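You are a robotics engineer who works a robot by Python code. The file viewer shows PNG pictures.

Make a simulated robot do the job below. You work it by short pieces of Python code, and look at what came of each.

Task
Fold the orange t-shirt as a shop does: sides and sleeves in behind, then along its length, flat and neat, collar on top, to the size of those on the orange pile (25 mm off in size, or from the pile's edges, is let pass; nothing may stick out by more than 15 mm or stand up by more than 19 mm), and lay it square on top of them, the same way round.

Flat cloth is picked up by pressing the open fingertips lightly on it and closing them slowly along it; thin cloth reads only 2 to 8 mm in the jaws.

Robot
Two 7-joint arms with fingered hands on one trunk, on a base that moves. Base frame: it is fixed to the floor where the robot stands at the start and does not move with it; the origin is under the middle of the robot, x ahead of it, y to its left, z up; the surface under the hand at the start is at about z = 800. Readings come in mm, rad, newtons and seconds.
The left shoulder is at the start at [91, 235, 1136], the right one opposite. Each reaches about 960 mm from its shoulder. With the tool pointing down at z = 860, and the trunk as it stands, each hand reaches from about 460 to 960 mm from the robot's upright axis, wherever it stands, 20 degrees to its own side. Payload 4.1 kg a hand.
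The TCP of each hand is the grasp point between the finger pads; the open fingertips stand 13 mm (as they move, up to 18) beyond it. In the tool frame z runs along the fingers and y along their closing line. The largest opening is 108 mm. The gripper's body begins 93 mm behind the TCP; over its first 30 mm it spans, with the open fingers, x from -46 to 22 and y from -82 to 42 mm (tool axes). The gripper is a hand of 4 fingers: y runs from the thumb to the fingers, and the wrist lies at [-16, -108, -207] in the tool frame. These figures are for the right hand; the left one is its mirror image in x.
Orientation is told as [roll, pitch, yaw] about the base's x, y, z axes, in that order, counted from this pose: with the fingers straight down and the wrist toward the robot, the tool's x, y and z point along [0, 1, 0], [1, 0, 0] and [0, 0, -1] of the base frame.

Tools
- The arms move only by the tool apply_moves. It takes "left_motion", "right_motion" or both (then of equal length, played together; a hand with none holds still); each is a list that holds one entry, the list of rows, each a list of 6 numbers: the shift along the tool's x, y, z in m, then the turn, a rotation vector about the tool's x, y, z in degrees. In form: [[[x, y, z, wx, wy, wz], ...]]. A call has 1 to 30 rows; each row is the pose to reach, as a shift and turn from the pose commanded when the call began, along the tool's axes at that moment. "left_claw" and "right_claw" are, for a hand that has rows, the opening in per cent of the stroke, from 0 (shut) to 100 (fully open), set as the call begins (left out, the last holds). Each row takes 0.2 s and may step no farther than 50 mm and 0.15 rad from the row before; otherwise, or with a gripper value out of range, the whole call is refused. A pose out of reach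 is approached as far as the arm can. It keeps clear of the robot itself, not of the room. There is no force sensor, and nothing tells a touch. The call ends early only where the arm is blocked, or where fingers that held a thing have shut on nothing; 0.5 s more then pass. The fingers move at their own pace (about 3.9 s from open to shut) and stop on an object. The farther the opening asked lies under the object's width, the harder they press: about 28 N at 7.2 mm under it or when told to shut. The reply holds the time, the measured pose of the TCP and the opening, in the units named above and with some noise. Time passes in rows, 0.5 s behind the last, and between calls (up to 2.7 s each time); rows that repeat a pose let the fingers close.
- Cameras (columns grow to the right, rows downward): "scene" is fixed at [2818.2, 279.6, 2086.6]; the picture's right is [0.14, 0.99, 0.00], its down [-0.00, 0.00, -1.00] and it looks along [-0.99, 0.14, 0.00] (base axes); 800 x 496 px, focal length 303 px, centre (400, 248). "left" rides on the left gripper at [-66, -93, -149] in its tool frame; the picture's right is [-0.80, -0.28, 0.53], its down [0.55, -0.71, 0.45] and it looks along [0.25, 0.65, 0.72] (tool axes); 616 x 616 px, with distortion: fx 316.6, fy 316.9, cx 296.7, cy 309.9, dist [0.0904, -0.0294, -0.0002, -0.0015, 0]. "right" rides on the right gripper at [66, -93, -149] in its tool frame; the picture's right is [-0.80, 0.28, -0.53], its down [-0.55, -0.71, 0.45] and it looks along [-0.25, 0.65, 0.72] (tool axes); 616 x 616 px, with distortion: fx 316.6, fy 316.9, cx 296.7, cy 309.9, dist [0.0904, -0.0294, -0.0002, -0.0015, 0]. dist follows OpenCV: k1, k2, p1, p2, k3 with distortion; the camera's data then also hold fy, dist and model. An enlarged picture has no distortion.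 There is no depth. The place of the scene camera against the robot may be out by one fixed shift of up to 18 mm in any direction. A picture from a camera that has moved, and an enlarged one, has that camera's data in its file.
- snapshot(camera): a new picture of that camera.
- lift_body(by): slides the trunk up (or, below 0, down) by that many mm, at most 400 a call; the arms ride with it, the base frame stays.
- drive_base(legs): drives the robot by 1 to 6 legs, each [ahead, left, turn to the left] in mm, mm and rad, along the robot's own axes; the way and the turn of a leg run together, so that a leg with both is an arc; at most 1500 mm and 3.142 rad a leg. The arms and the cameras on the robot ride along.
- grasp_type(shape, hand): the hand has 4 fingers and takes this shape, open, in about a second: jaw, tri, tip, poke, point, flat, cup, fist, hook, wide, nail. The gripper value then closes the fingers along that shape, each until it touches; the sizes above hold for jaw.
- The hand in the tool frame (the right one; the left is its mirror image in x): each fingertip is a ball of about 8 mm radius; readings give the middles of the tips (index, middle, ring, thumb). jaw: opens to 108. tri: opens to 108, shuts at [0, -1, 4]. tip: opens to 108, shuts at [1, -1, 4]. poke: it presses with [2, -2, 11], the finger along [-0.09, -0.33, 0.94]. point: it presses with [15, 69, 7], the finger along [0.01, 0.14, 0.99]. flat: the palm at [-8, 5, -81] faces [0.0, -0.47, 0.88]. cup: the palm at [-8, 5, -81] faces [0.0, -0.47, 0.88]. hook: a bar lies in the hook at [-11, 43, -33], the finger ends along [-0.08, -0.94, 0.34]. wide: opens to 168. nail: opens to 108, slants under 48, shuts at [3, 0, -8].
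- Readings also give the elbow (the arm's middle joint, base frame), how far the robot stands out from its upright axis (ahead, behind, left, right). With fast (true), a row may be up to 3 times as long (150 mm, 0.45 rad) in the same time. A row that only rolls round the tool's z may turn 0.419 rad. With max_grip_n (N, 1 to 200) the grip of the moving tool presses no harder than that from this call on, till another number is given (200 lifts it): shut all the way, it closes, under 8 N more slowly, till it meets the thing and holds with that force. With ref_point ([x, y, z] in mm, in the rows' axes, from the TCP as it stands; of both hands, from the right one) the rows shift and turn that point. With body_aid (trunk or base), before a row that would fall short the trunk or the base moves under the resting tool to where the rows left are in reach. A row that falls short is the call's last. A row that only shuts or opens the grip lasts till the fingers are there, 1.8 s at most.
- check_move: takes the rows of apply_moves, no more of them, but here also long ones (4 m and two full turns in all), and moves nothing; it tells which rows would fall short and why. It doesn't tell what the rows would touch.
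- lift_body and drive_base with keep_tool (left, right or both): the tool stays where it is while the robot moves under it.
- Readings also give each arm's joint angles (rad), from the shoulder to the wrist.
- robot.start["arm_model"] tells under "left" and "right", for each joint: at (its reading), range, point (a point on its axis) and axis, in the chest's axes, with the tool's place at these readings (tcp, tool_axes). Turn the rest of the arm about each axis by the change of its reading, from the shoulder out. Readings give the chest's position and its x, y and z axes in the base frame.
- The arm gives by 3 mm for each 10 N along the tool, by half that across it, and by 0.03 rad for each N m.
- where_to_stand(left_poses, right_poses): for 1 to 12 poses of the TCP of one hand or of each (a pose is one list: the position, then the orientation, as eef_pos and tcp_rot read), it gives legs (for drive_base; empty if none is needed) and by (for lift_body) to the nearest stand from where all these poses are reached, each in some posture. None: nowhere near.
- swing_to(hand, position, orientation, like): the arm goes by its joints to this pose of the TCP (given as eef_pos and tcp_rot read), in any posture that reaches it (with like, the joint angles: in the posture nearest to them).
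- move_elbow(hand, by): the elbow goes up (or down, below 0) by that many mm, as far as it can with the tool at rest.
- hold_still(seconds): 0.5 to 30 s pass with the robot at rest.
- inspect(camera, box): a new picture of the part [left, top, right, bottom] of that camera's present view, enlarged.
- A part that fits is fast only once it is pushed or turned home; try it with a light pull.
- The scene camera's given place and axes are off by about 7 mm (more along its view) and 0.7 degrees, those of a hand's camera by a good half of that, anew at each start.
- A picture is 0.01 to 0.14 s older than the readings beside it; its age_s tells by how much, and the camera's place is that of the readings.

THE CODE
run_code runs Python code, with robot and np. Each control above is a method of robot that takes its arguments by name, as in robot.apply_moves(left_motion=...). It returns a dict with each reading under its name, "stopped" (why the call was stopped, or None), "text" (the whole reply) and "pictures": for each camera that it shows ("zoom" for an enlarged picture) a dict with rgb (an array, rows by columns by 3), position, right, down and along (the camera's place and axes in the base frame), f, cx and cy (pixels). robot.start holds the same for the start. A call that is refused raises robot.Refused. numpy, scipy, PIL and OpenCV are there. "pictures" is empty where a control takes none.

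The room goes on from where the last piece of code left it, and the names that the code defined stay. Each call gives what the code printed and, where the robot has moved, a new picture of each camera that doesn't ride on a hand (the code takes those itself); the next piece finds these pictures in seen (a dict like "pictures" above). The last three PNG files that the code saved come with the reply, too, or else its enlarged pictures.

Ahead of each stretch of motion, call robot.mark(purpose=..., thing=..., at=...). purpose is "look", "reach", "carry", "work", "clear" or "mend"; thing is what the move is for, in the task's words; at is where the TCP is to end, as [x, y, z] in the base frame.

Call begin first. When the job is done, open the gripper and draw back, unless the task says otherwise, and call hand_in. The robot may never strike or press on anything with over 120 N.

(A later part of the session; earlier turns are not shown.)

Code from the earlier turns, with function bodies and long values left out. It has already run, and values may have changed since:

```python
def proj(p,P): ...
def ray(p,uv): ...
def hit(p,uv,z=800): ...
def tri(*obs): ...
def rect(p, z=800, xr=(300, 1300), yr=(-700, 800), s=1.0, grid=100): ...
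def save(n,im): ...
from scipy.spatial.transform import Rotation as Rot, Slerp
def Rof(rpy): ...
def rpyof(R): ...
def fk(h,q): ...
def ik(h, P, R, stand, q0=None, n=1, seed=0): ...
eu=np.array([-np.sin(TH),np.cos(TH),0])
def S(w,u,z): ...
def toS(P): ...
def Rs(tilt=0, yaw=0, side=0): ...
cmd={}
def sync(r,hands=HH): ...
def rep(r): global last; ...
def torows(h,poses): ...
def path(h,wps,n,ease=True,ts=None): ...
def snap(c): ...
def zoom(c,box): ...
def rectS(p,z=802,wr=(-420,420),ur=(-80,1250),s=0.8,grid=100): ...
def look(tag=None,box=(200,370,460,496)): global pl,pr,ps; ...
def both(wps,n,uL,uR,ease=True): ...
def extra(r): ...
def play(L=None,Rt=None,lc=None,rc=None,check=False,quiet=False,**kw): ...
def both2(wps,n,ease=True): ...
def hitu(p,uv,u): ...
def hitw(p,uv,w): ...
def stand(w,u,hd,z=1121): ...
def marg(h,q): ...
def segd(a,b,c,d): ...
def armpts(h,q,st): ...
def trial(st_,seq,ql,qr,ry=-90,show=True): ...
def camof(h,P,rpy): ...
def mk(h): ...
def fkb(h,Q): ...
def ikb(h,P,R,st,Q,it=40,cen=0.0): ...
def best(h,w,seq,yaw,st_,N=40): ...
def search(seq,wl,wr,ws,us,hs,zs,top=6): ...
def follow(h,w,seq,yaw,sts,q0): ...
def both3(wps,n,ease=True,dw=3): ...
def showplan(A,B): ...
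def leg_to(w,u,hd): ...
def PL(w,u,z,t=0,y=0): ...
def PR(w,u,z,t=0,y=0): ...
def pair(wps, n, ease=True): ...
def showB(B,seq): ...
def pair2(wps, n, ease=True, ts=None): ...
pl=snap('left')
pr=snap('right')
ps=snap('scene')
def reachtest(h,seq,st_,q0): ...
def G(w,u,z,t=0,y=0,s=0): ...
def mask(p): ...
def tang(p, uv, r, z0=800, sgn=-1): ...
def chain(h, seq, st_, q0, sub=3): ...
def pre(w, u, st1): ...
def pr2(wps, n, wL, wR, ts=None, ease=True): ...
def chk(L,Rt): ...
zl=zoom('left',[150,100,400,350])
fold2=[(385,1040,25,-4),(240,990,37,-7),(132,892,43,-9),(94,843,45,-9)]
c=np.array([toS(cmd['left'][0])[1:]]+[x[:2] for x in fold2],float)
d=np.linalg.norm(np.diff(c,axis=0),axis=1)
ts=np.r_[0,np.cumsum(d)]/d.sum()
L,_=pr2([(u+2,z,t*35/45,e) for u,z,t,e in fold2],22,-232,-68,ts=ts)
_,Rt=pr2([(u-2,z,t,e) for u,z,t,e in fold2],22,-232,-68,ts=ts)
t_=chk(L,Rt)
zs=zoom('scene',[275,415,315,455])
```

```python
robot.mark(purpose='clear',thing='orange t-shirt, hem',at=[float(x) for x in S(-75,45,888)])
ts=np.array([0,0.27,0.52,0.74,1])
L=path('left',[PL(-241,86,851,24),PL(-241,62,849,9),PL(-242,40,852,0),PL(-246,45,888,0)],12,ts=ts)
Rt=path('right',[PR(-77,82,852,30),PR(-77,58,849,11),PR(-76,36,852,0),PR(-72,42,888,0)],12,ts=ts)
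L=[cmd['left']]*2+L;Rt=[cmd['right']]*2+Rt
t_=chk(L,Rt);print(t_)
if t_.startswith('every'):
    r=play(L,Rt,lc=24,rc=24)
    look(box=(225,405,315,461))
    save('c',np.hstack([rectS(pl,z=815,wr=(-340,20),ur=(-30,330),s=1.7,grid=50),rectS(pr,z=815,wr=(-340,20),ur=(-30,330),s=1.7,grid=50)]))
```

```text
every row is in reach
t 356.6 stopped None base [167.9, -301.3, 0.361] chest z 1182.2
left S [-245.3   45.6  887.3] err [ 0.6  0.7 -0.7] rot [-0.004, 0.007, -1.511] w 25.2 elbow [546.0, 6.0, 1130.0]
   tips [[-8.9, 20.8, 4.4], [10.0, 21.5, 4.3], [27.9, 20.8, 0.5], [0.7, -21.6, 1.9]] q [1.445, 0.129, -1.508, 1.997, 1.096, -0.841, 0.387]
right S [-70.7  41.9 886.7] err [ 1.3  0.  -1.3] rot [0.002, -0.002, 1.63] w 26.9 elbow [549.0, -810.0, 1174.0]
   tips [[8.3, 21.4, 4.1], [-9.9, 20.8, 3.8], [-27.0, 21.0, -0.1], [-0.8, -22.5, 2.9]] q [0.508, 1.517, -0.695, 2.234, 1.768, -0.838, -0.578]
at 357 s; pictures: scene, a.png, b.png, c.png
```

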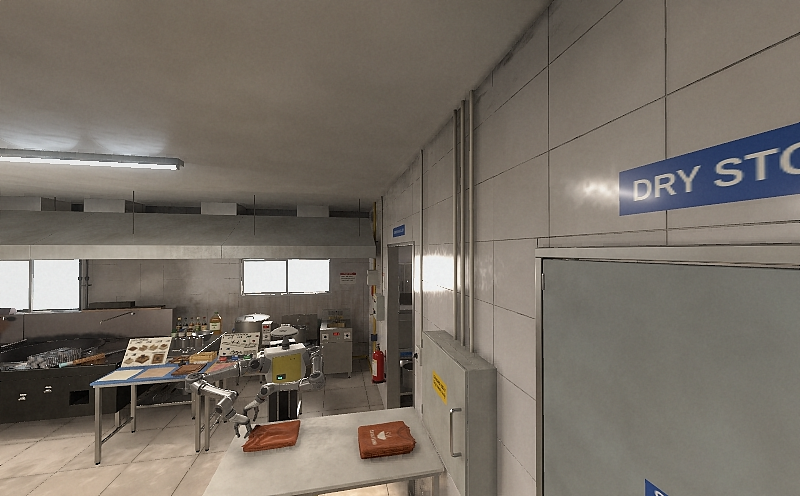

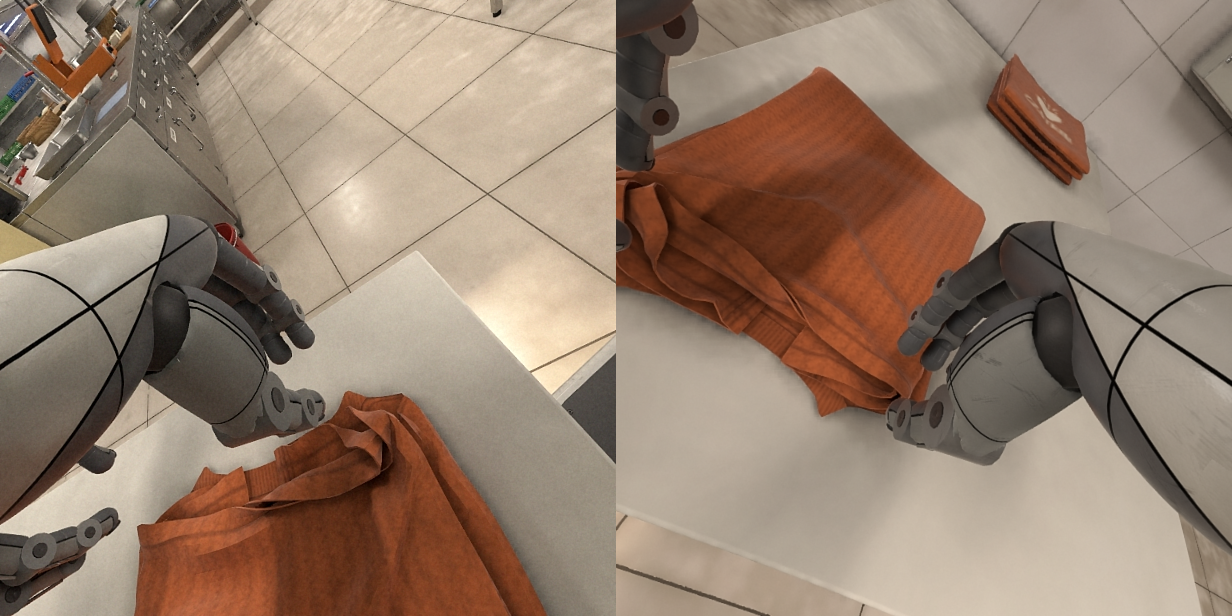

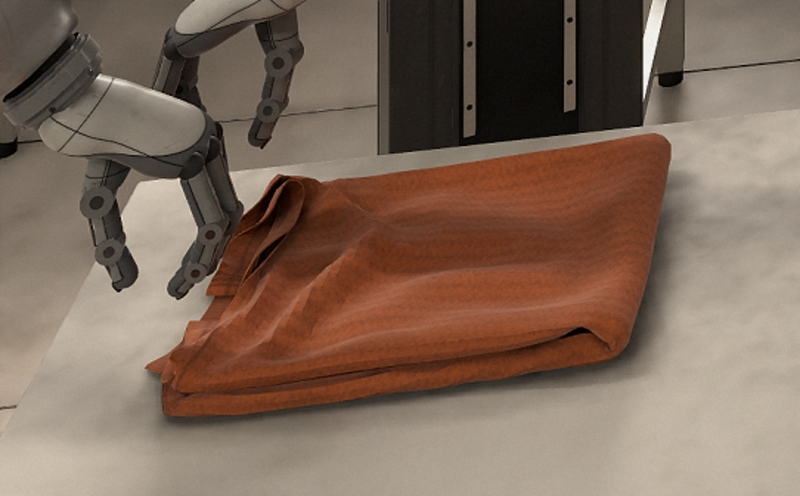

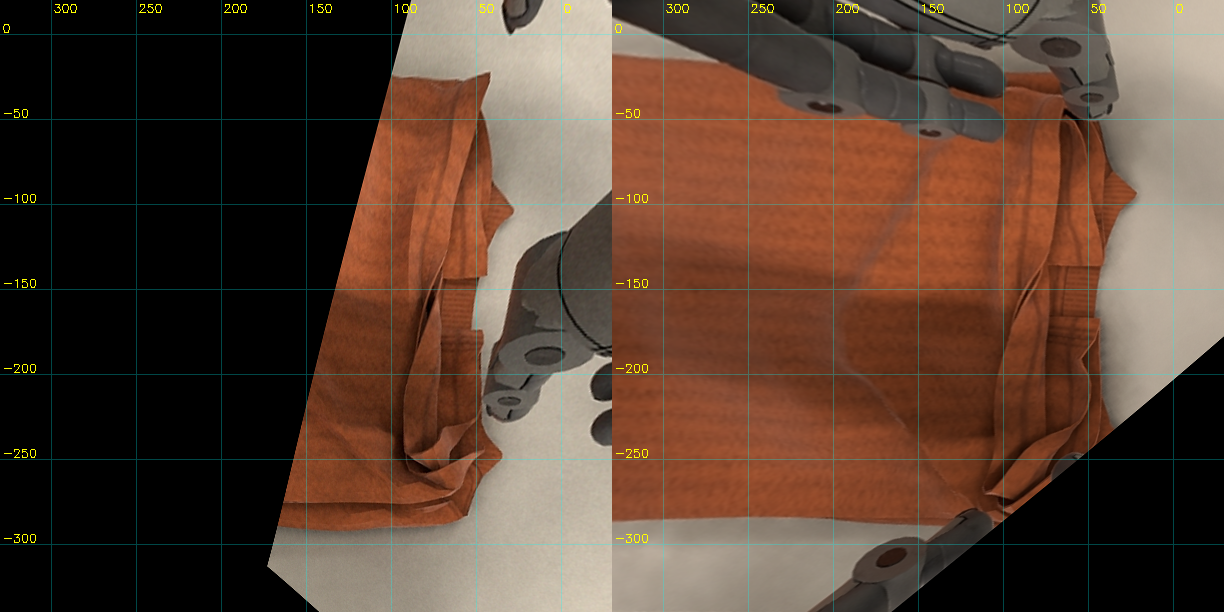

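```python
robot.mark(purpose='reach',thing='folded orange t-shirt, shoulder end',at=[float(x) for x in S(-66,81,836)])
ts=np.array([0,0.28,0.45,0.58,1])
L=path('left',[PL(-247,115,882,0),PL(-248,152,860,0),PL(-248,138,840,0),PL(-249,72,835,0)],20,ts=ts)
Rt=path('right',[PR(-69,105,882,0),PR(-68,135,860,0),PR(-68,124,840,0),PR(-67,78,836,0)],20,ts=ts)
t_=chk(L,Rt);print(t_)
if t_.startswith('every'):
    r=play(L,Rt,lc=42,rc=42)
    look(box=(225,405,315,461))
```

```text
every row is in reach
t 360.9 stopped None base [167.9, -301.3, 0.361] chest z 1181.8
left S [-248.8   72.   834.3] err [ 0.2  0.  -0.7] rot [-0.004, 0.005, -1.511] w 42.2 elbow [532.0, 30.0, 1088.0]
   tips [[-8.4, 30.2, 4.9], [9.7, 30.4, 5.5], [27.8, 31.0, 0.2], [2.8, -31.3, 2.8]] q [1.332, 0.168, -1.587, 2.004, 0.991, -0.813, 0.353]
right S [-65.6  78.  834.3] err [ 1.4  0.1 -1.7] rot [0.002, -0.002, 1.63] w 43.5 elbow [570.0, -788.0, 1118.0]
   tips [[9.1, 31.0, 3.6], [-10.3, 30.0, 5.6], [-27.8, 30.2, -0.2], [-2.2, -30.6, 2.9]] q [0.515, 1.356, -0.785, 2.19, 1.564, -0.834, -0.489]
at 361 s; pictures: scene, a.png, b.png
```

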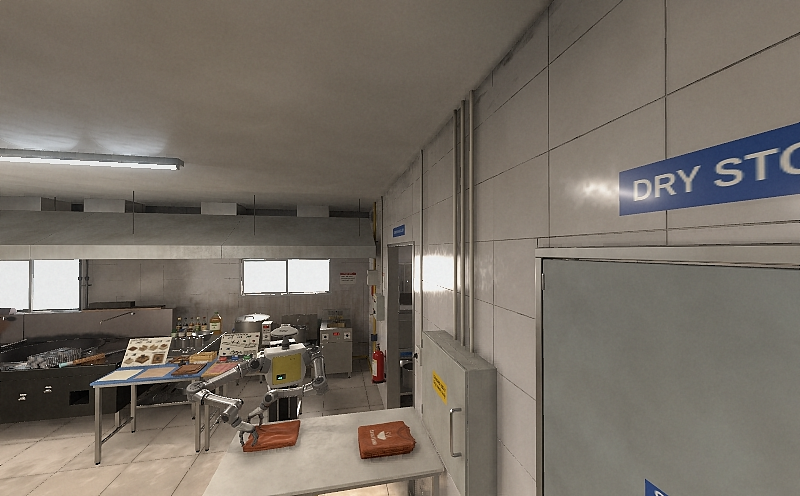

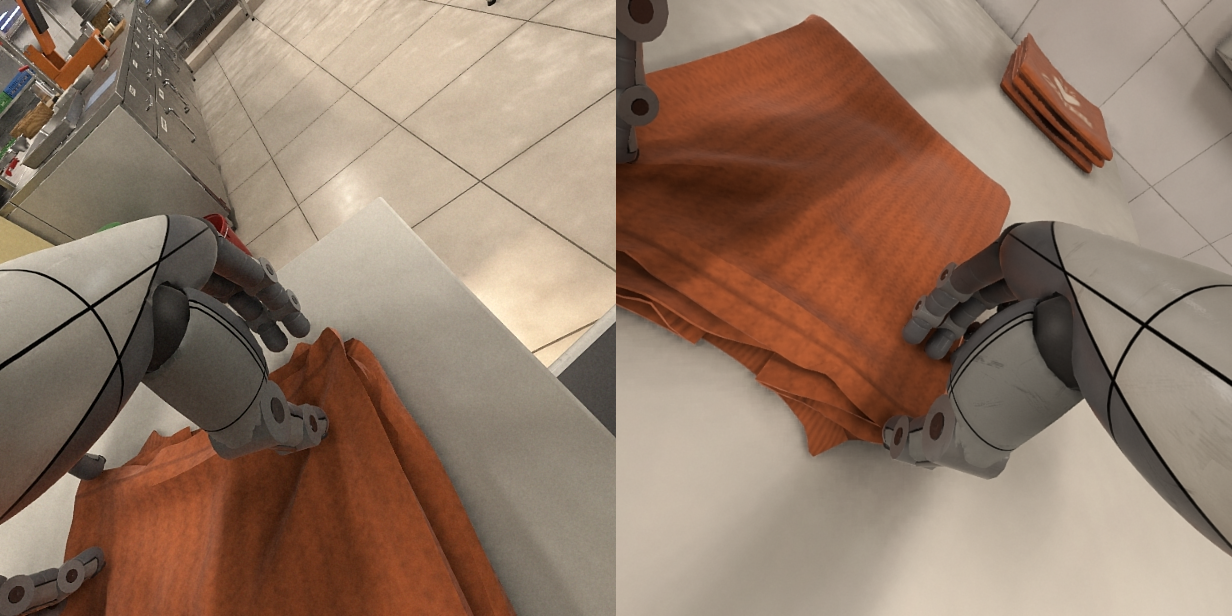

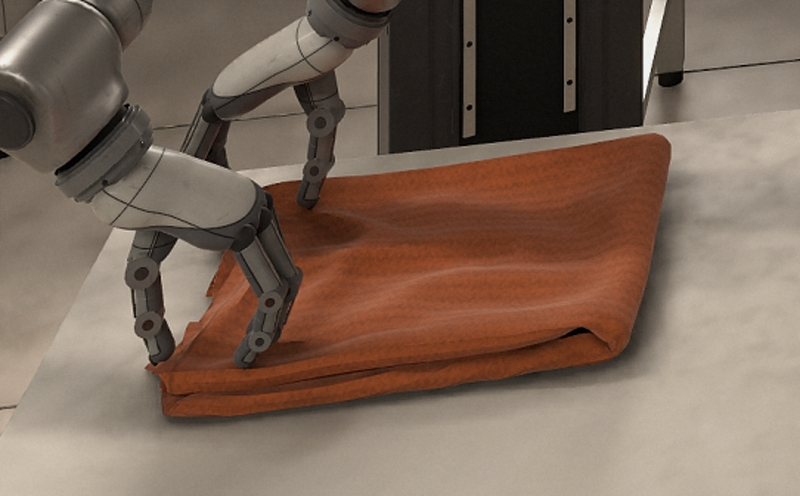

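```python
save('a',np.hstack([rectS(pl,z=818,wr=(-320,0),ur=(0,200),s=3,grid=25),rectS(pr,z=815,wr=(-320,0),ur=(0,200),s=3,grid=25)]))
save('b',zoom('left',[240,290,440,490])['rgb']);save('c',zoom('right',[120,320,320,520])['rgb'])
```

```text
at 361 s; pictures: a.png, b.png, c.png
```

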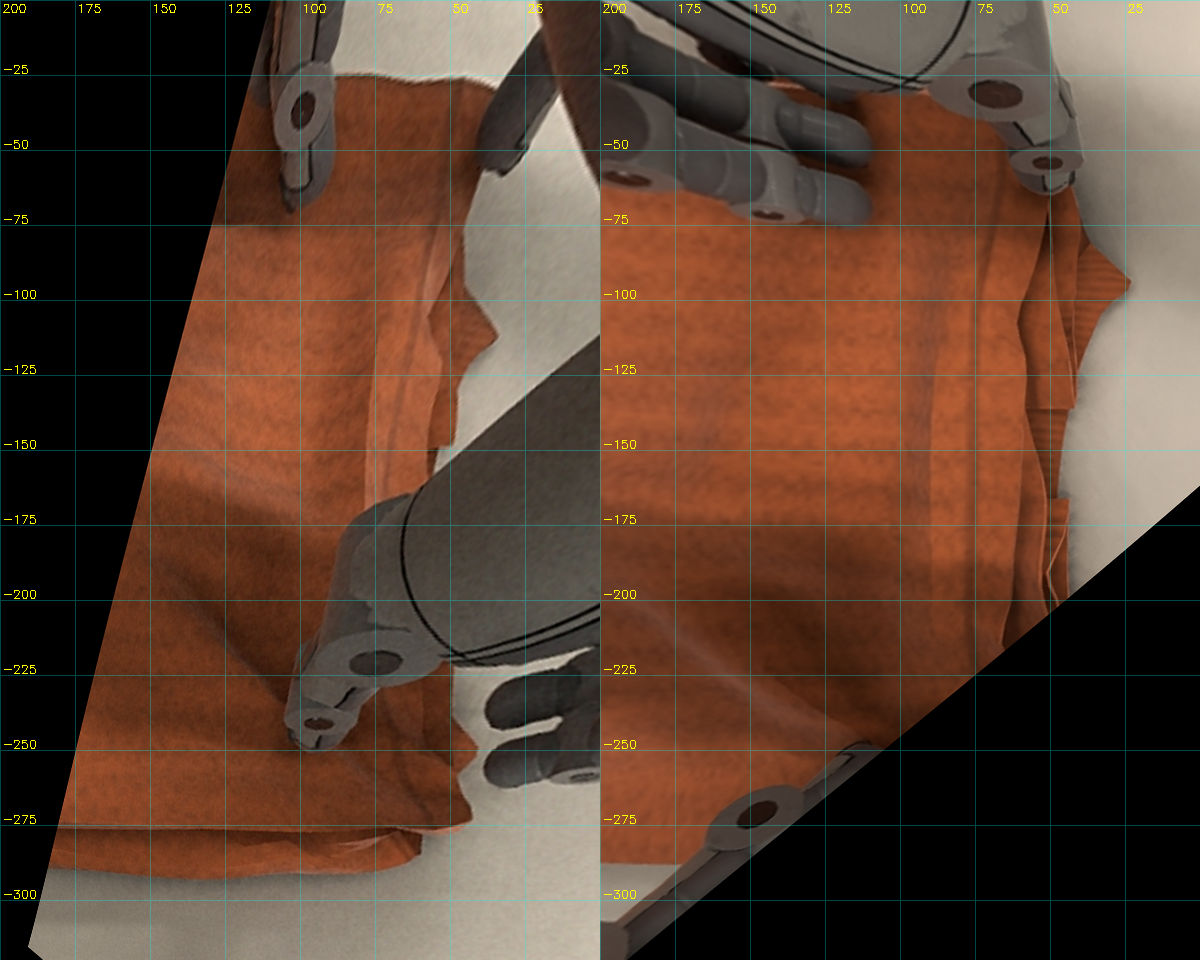

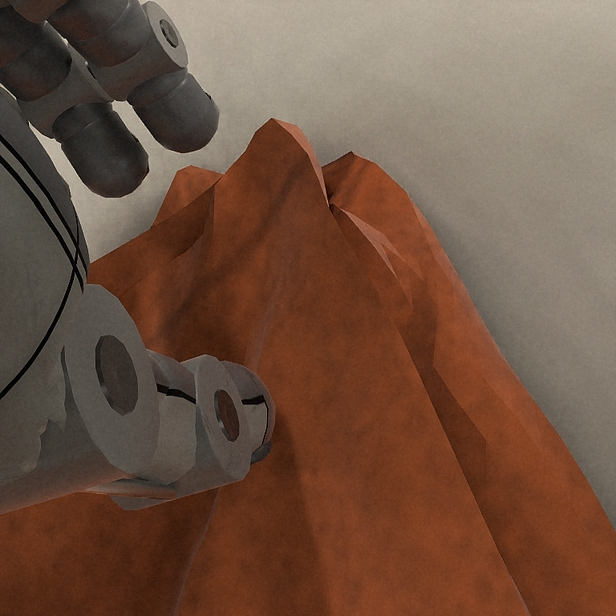

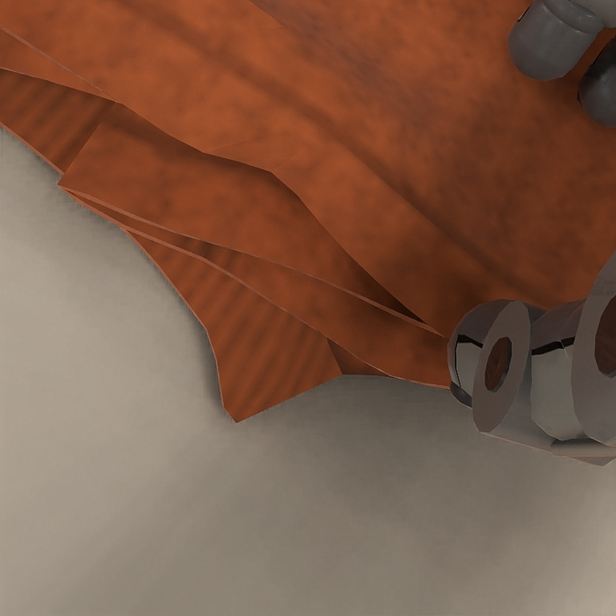

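```python
robot.mark(purpose='reach',thing='folded orange t-shirt, shoulder end',at=[float(x) for x in S(-67,85,817)])
L=path('left',[PL(-248,76,846),PL(-247,86,843),PL(-247,86,817)],7,ts=np.array([0,.25,.5,1]));Rt=path('right',[PR(-67,80,845,2),PR(-67,85,842,4),PR(-67,85,816.5,4)],7,ts=np.array([0,.25,.5,1]))
r=play(L,Rt,lc=42,rc=42)
look(box=(225,405,315,461))
```

```text
t 362.9 stopped None base [167.9, -301.3, 0.361] chest z 1182.2
left S [-246.8   86.3  819.1] err [0.2 0.3 2.1] rot [-0.002, 0.003, -1.511] w 42.8 elbow [526.0, 43.0, 1079.0]
   tips [[-8.4, 30.2, 4.9], [9.5, 30.0, 3.7], [27.8, 31.0, 0.2], [2.8, -31.3, 2.8]] q [1.3, 0.194, -1.611, 2.002, 0.972, -0.794, 0.325]
right S [-65.5  85.8 818.6] err [1.4 0.9 2.1] rot [-0.005, -0.07, 1.632] w 44.2 elbow [565.0, -788.0, 1103.0]
   tips [[9.1, 31.0, 3.6], [-10.0, 30.2, 5.0], [-27.8, 30.2, -0.2], [-2.2, -30.6, 2.9]] q [0.469, 1.328, -0.777, 2.157, 1.588, -0.768, -0.565]
at 363 s; pictures: scene, a.png, b.png
```

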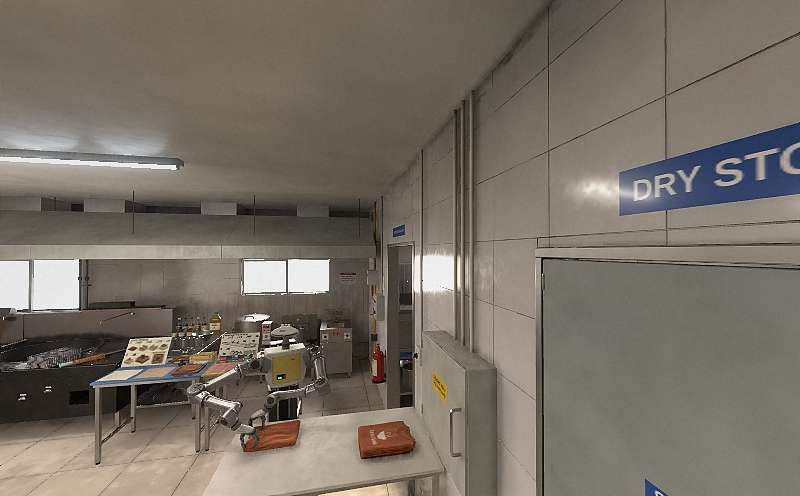

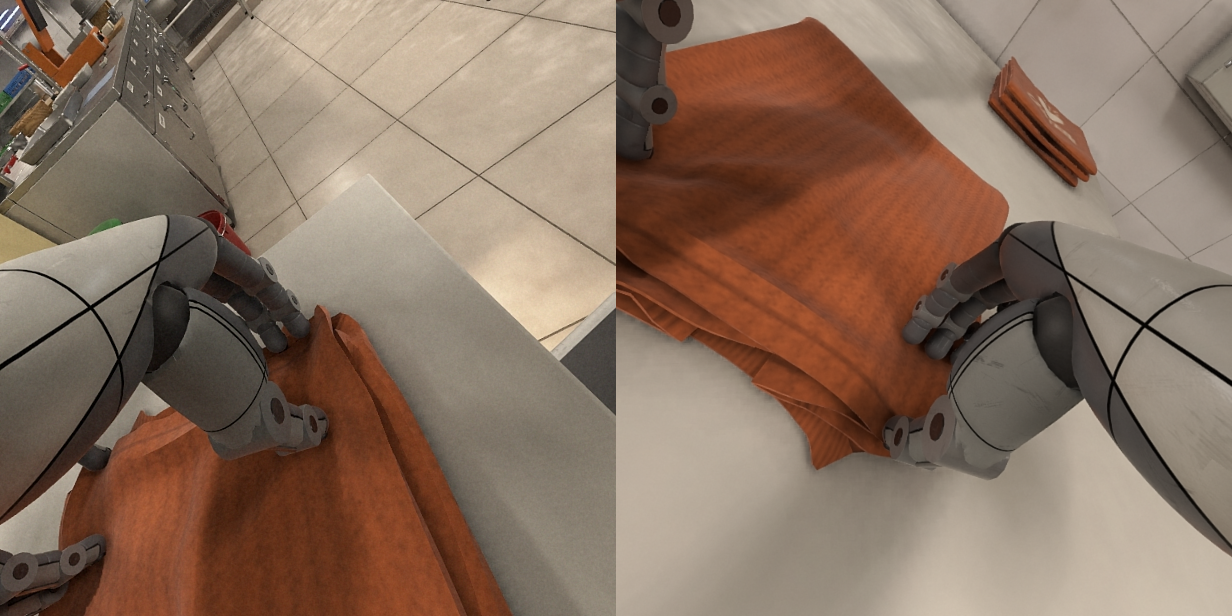

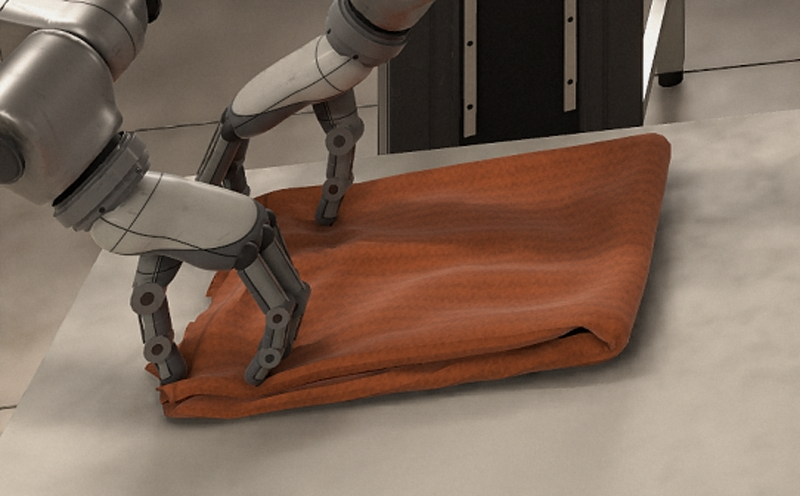

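```python
robot.mark(purpose='carry',thing='folded orange t-shirt, to the orange pile',at=[float(x) for x in S(-67,340,1190)])
r=play([PL(-247,86,816.3)]*2,[PR(-67,85,815.8,4)]*2,lc=0,rc=0)
up=[(105,865,0,0),(190,975,0,0),(280,1085,0,0),(335,1170,0,0),(345,1195,0,0)]
c=np.array([(86,816)]+[x[:2] for x in up],float);d=np.linalg.norm(np.diff(c,axis=0),axis=1);ts=np.r_[0,np.cumsum(d)]/d.sum()
L,Rt=pr2(up,22,-247,-66,ts=ts)
print(chk(L,Rt))
r=play(L[:7],Rt[:7],quiet=True);print(r['left_gripper_width'],r['right_gripper_width'])
look(box=(225,395,315,461))
```

```text
t 365.9 stopped None base [167.9, -301.3, 0.361] chest z 1181.9
left S [-246.9   85.8  819.2] err [ 0.1 -0.2  2.9] rot [0.0, 0.004, -1.511] w 0.0 elbow [526.0, 42.0, 1079.0]
   tips [[-8.7, -1.6, 2.6], [10.2, 1.3, 4.3], [29.0, 0.1, -0.7], [-0.1, -18.3, 2.8]] q [1.3, 0.192, -1.611, 2.0, 0.974, -0.794, 0.325]
right S [-65.8  86.5 819.4] err [1.1 1.6 3.6] rot [-0.007, -0.075, 1.632] w 4.4 elbow [565.0, -788.0, 1103.0]
   tips [[7.7, 7.6, 3.8], [-9.0, 8.2, 3.9], [-28.5, 3.6, 1.2], [0.7, -11.9, 2.2]] q [0.469, 1.328, -0.773, 2.155, 1.593, -0.766, -0.569]
every row is in reach
0.0 0.0
at 369 s; pictures: scene, a.png, b.png
```

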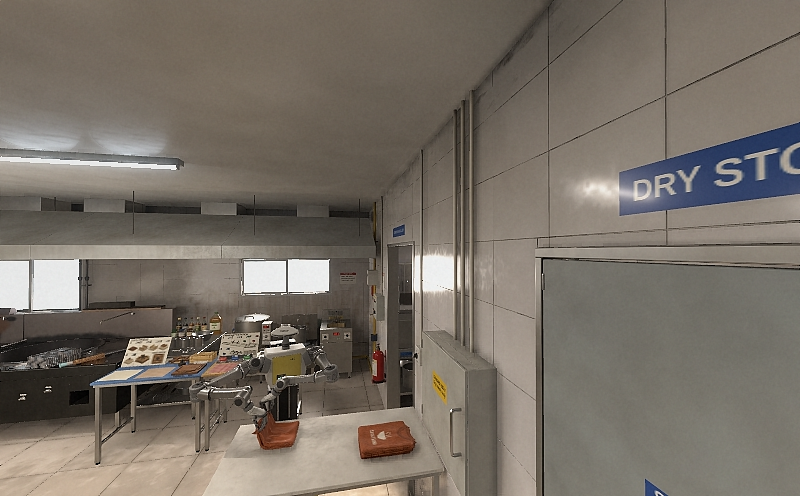

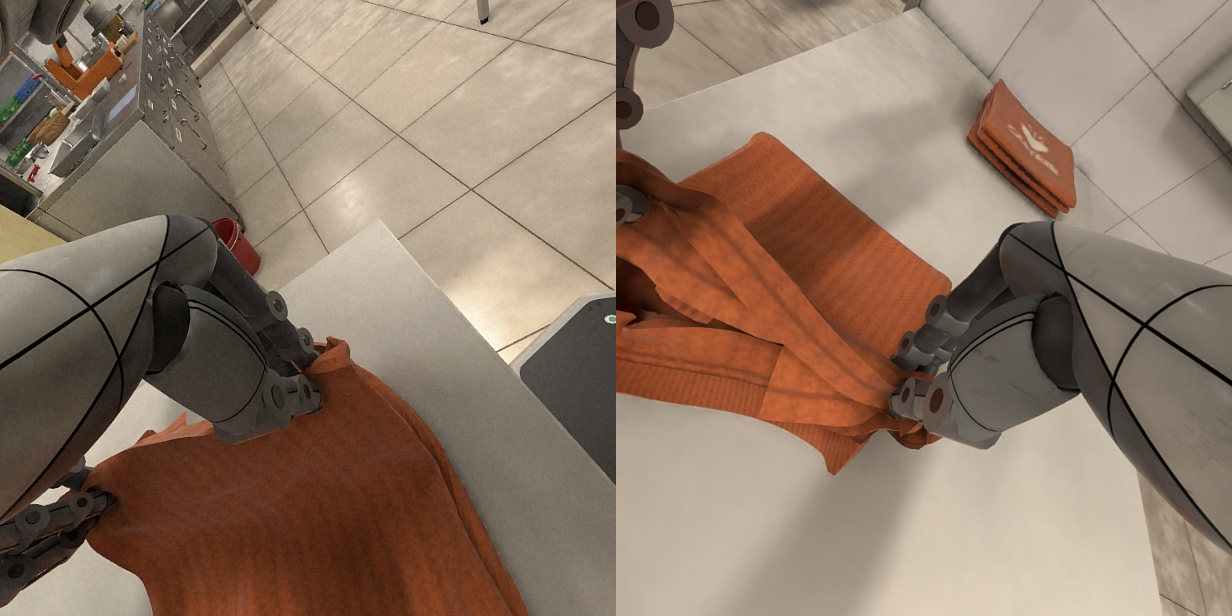

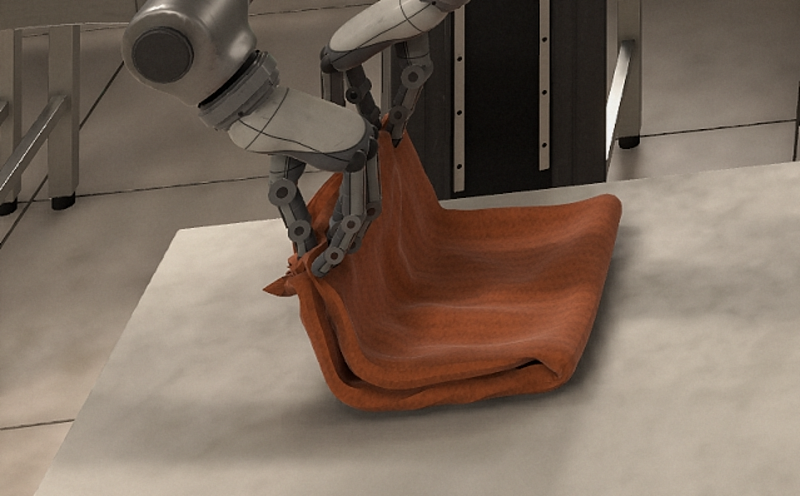

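```python
r=play(L[7:],Rt[7:])
look(box=(245,365,355,455))
```

```text
t 373.6 stopped None base [167.9, -301.3, 0.361] chest z 1182.2
left S [-246.   344.9 1194.6] err [ 1.  -0.1 -0.4] rot [-0.003, 0.002, -1.511] w 0.0 elbow [372.0, 250.0, 1337.0]
   tips [[-8.6, 0.4, 3.7], [8.0, 1.6, 4.9], [29.0, 0.1, -0.7], [0.6, -18.0, 2.2]] q [1.717, 1.049, -0.93, 2.244, 2.271, -1.119, -0.22]
right S [ -65.1  345.5 1193.7] err [ 0.9  0.5 -1.3] rot [0.004, -0.002, 1.639] w 0.0 elbow [715.0, -546.9, 1246.0]
   tips [[9.1, 2.5, 5.1], [-14.4, 3.8, 5.3], [-27.7, -1.0, 0.2], [0.8, -13.7, 4.2]] q [1.461, 0.887, -0.738, 1.957, 1.754, -1.379, 0.159]
at 374 s; pictures: scene, a.png, b.png
```

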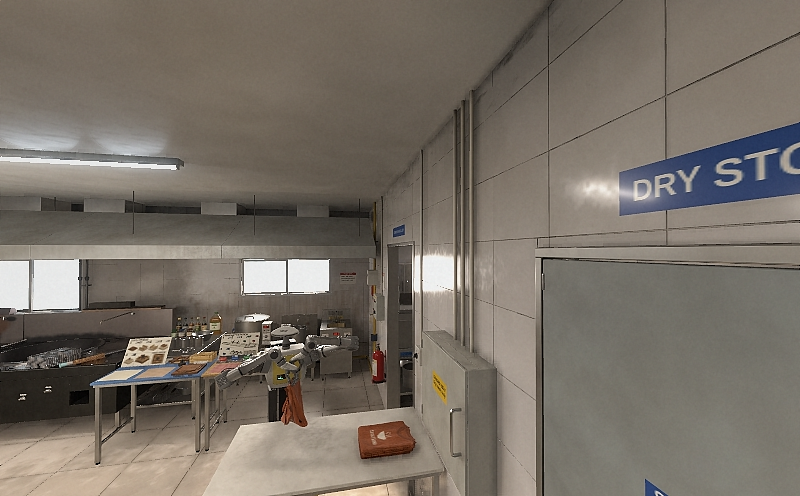

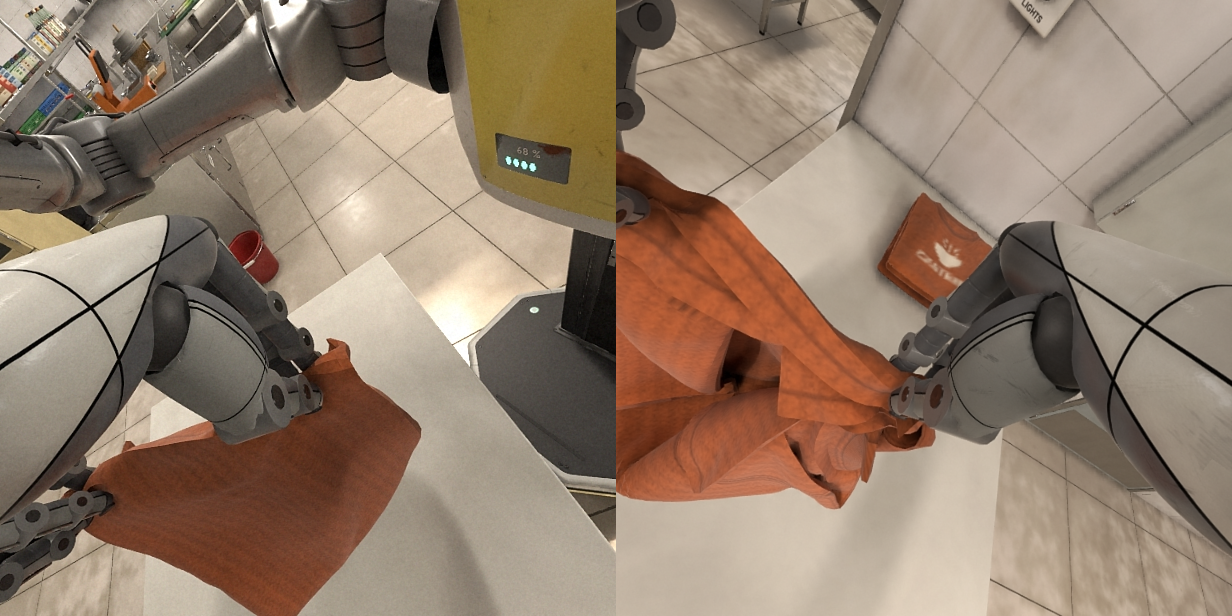

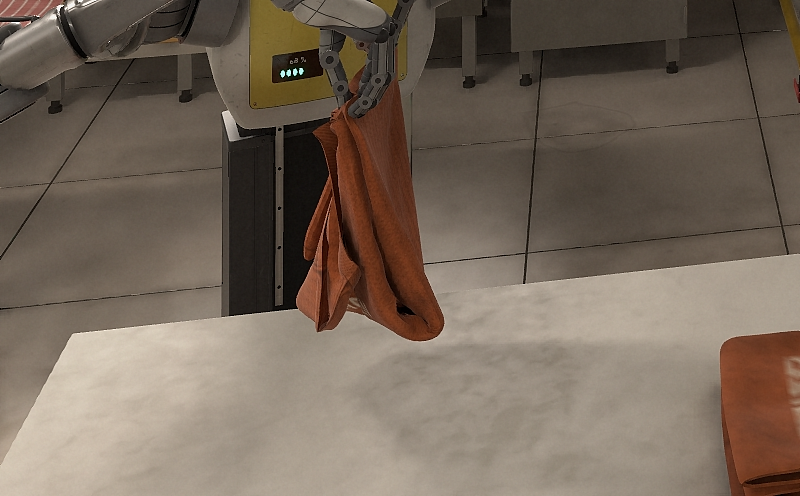

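```python
save('a',zoom('scene',[272,378,318,432])['rgb']);save('b',zoom('right',[0,250,340,590])['rgb']);save('c',zoom('left',[60,310,440,616])['rgb'])
```

```text
at 375 s; pictures: a.png, b.png, c.png
```

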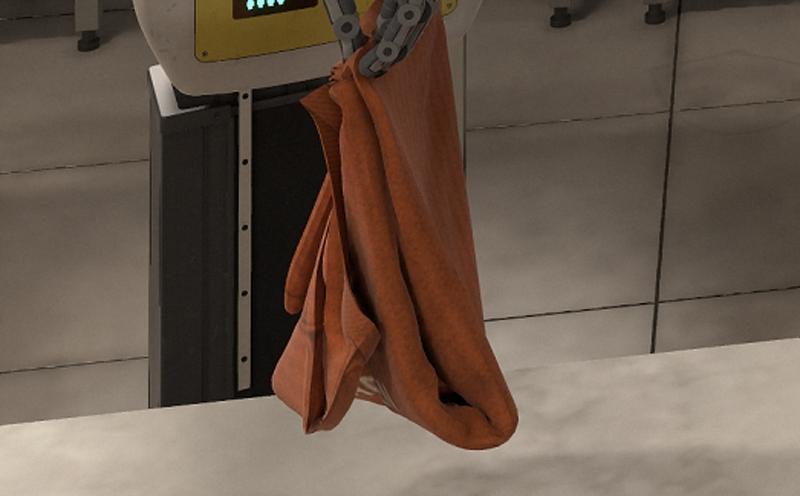

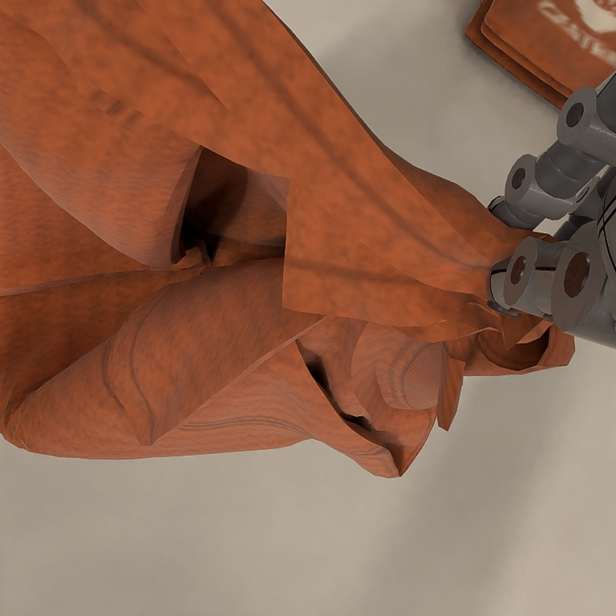

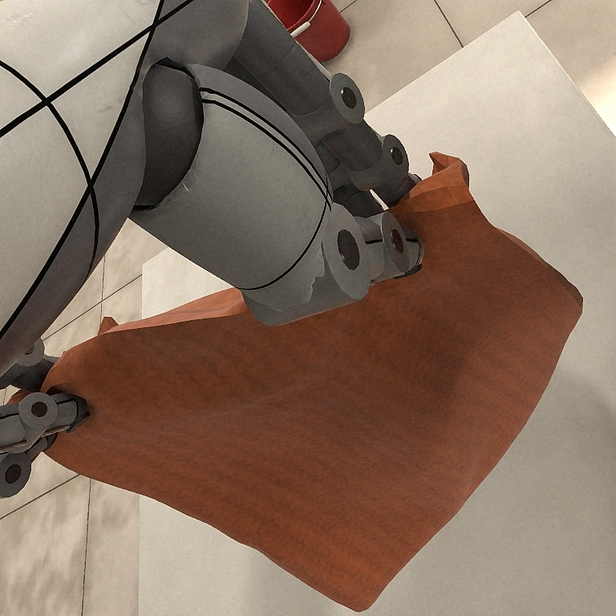

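```python
def Ru(phi): return Rot.from_rotvec(-np.radians(phi)*eu).as_matrix()
def rollpair(wR,u,zR,phi,t=0,k=0.8,sp=181,yaw=0):
    a=np.radians(phi);b=np.radians(yaw);Rz=Rot.from_euler('z',b).as_matrix()
    return (S(wR-sp*np.cos(a)*np.cos(b),u-sp*np.cos(a)*np.sin(b),zR-sp*np.sin(a)),Rz@Ru(phi*k)@Rs(-t,-90)),(S(wR,u,zR),Rz@Ru(phi*k)@Rs(t,90))
print((Ru(30)@Rs(0,90))[:,2])
W=[rollpair(-66-0.5*p,345+0.8*p,1195+1.1*p,p) for p in (15,30,45,58)]
L=path('left',[w[0] for w in W],14,ts=np.array([0,.26,.52,.78,1]));Rt=path('right',[w[1] for w in W],14,ts=np.array([0,.26,.52,.78,1]))
t_=chk(L,Rt);print(t_)
```

```text
[ 0.49900808  0.03147917 -0.8660254 ]
left hand would fall short: row 10, 11, 12, 13, 14 (row 10: joint 4, 5 at its end (1 is at the shoulder); short by 10.0 mm and 0.07 rad; another posture of the arm reaches the last pose; with body_aid the robot looks for a place f
at 375 s; pictures: scene
```

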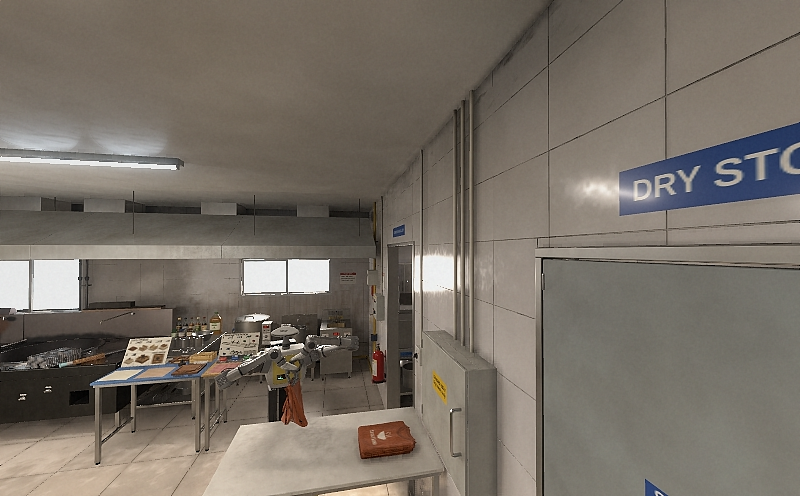

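```python
for dw,du_,k in [(1.2,0.8,0.8),(1.2,0.8,0.6),(1.8,1.2,0.7),(1.8,0.5,0.6)]:
    W=[rollpair(-66+dw*p,345+du_*p,1195+1.1*p,p,k=k) for p in (15,30,45,58)]
    L=path('left',[w[0] for w in W],14,ts=np.array([0,.26,.52,.78,1]));Rt=path('right',[w[1] for w in W],14,ts=np.array([0,.26,.52,.78,1]))
    print(dw,du_,k,chk(L,Rt))
```

```text
1.2 0.8 0.8 every row is in reach
1.2 0.8 0.6 every row is in reach
1.8 1.2 0.7 every row is in reach
1.8 0.5 0.6 every row is in reach
at 375 s; pictures: scene
```

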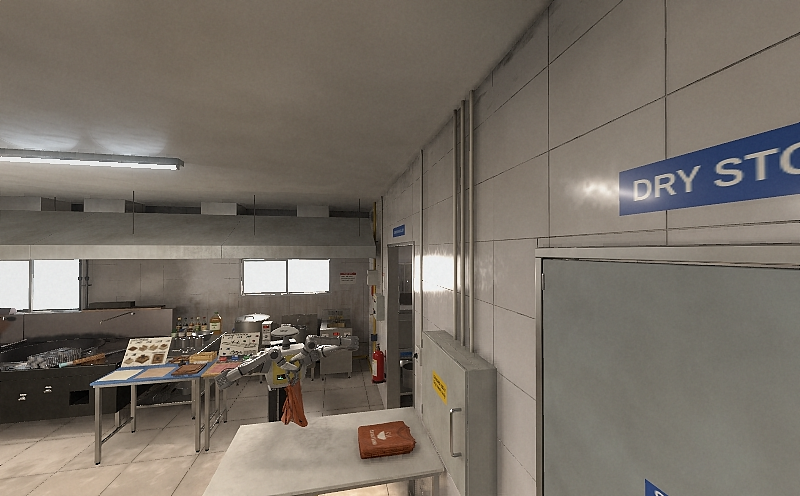

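```python
robot.mark(purpose='mend',thing='folded orange t-shirt, swing the slipped shoulder back',at=[float(x) for x in S(15,391,1259)])
W=[rollpair(-66+1.4*p,345+0.8*p,1195+1.1*p,p,k=0.75) for p in (15,30,45,58)]
L=path('left',[w[0] for w in W],14,ts=np.array([0,.26,.52,.78,1]));Rt=path('right',[w[1] for w in W],14,ts=np.array([0,.26,.52,.78,1]))
r=play(L,Rt)
look(box=(255,360,355,450))
```

```text
t 378.2 stopped None base [167.9, -301.3, 0.361] chest z 1182.6
left S [ -80.2  392.6 1104.6] err [ 0.4  1.3 -0.7] rot [0.759, 0.0, -1.508] w 0.0 elbow [358.0, 286.0, 1228.0]
   tips [[-8.6, 0.4, 3.7], [8.0, 1.6, 4.9], [29.0, 0.1, -0.7], [0.6, -18.0, 2.2]] q [1.368, 1.07, -1.133, 2.347, 1.147, -0.749, -0.342]
right S [  15.7  392.  1257.3] err [ 0.5  0.6 -1.5] rot [-0.763, -0.002, 1.635] w 0.0 elbow [713.0, -512.0, 1281.0]
   tips [[9.1, 2.5, 5.1], [-14.4, 3.8, 5.3], [-27.7, -1.0, 0.2], [0.8, -13.7, 4.2]] q [1.597, 0.831, -0.944, 2.026, 1.07, -1.328, 0.049]
at 379 s; pictures: scene, a.png, b.png
```

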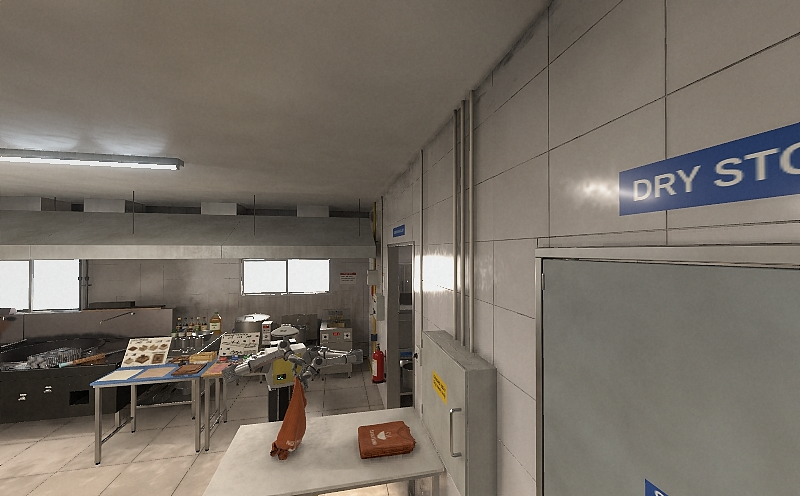

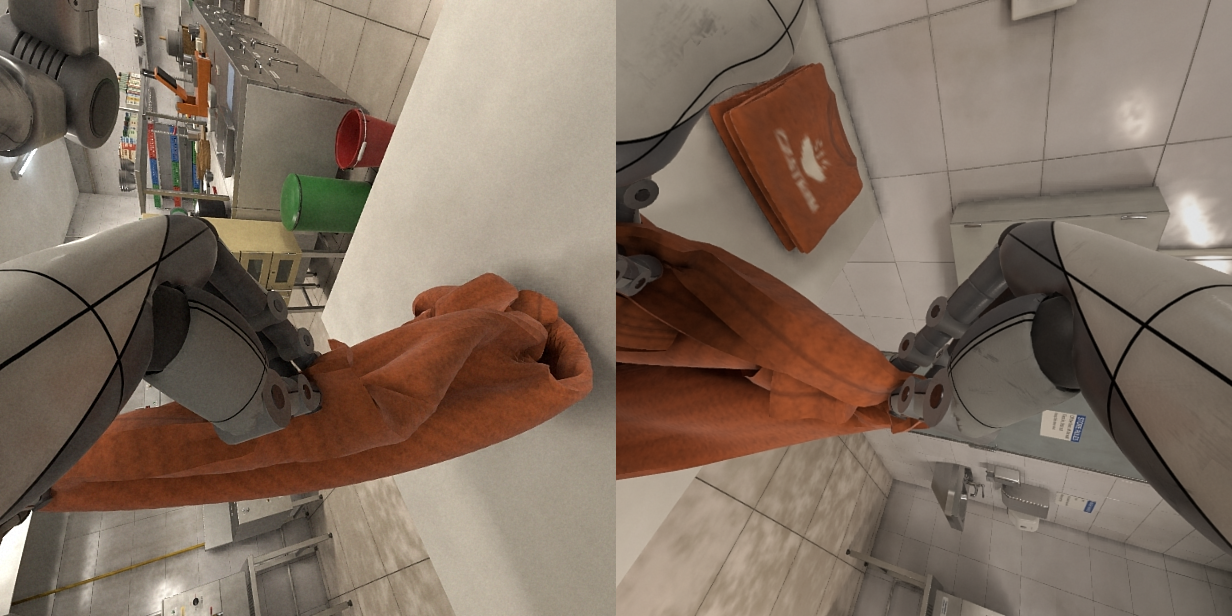

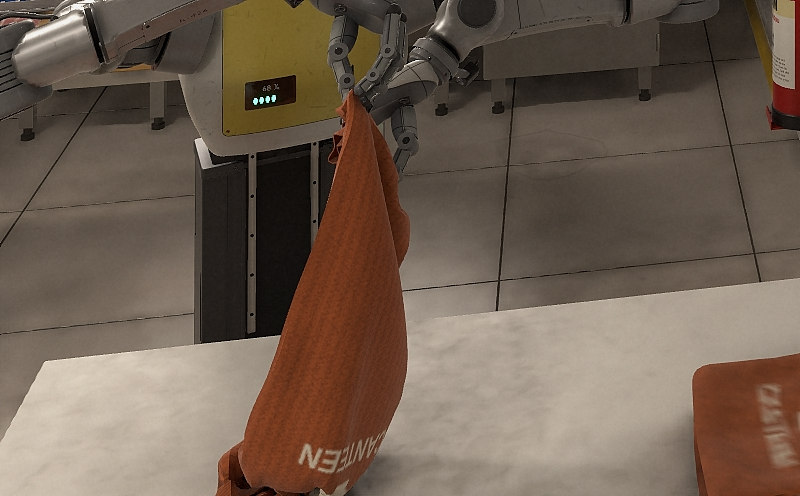

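```python
save('a',zoom('scene',[250,415,330,470])['rgb']);save('b',zoom('left',[380,240,616,476])['rgb'])
```

```text
at 379 s; pictures: a.png, b.png
```

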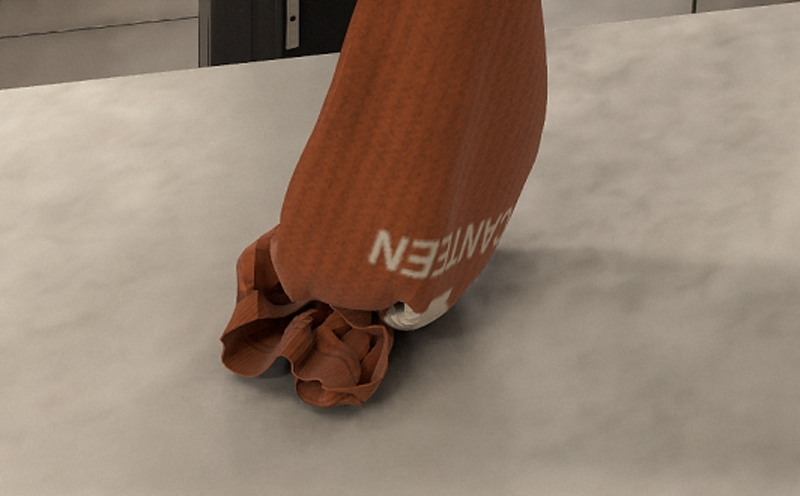

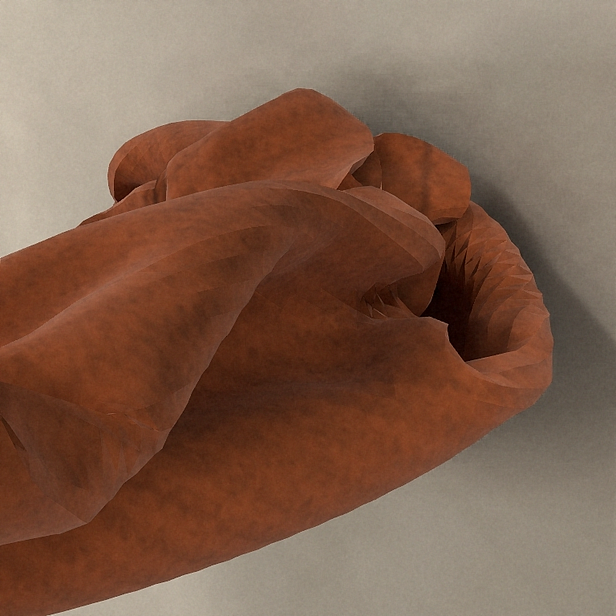

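```python
robot.mark(purpose='mend',thing='orange t-shirt, hang it out by the hem',at=[float(x) for x in S(0,260,1495)])
W=[rollpair(10,370,1320,38,k=0.75,sp=176),rollpair(3,315,1410,15,k=0.75,sp=170),rollpair(0,260,1495,0,sp=168)]
ts=np.array([0,.33,.68,1])
L=path('left',[w[0] for w in W],18,ts=ts);Rt=path('right',[w[1] for w in W],18,ts=ts)
t_=chk(L,Rt);print(t_)
if t_.startswith('every'):
    r=play(L,Rt)
    look(box=(215,335,365,465))
```

```text
every row is in reach
t 384.0 stopped None base [167.9, -301.3, 0.361] chest z 1182.0
left S [-167.2  259.9 1494.8] err [ 0.8 -0.  -0.2] rot [-0.002, 0.0, -1.51] w 0.0 elbow [425.0, 50.0, 1484.0]
   tips [[-8.6, 0.4, 3.7], [8.0, 1.6, 4.9], [29.0, 0.1, -0.7], [0.6, -18.0, 2.2]] q [2.257, 0.595, -0.848, 1.091, 2.412, -1.705, -0.342]
right S [-4.0000e-01  2.5950e+02  1.4939e+03] err [-0.3 -0.5 -1.1] rot [-0.003, 0.0, 1.635] w 0.0 elbow [642.0, -477.0, 1443.0]
   tips [[9.1, 2.5, 5.1], [-15.1, 3.5, 5.2], [-27.7, -1.0, 0.2], [0.8, -13.7, 4.2]] q [2.079, 0.799, -0.714, 0.923, 1.963, -1.909, -0.271]
at 385 s; pictures: scene, a.png, b.png
```

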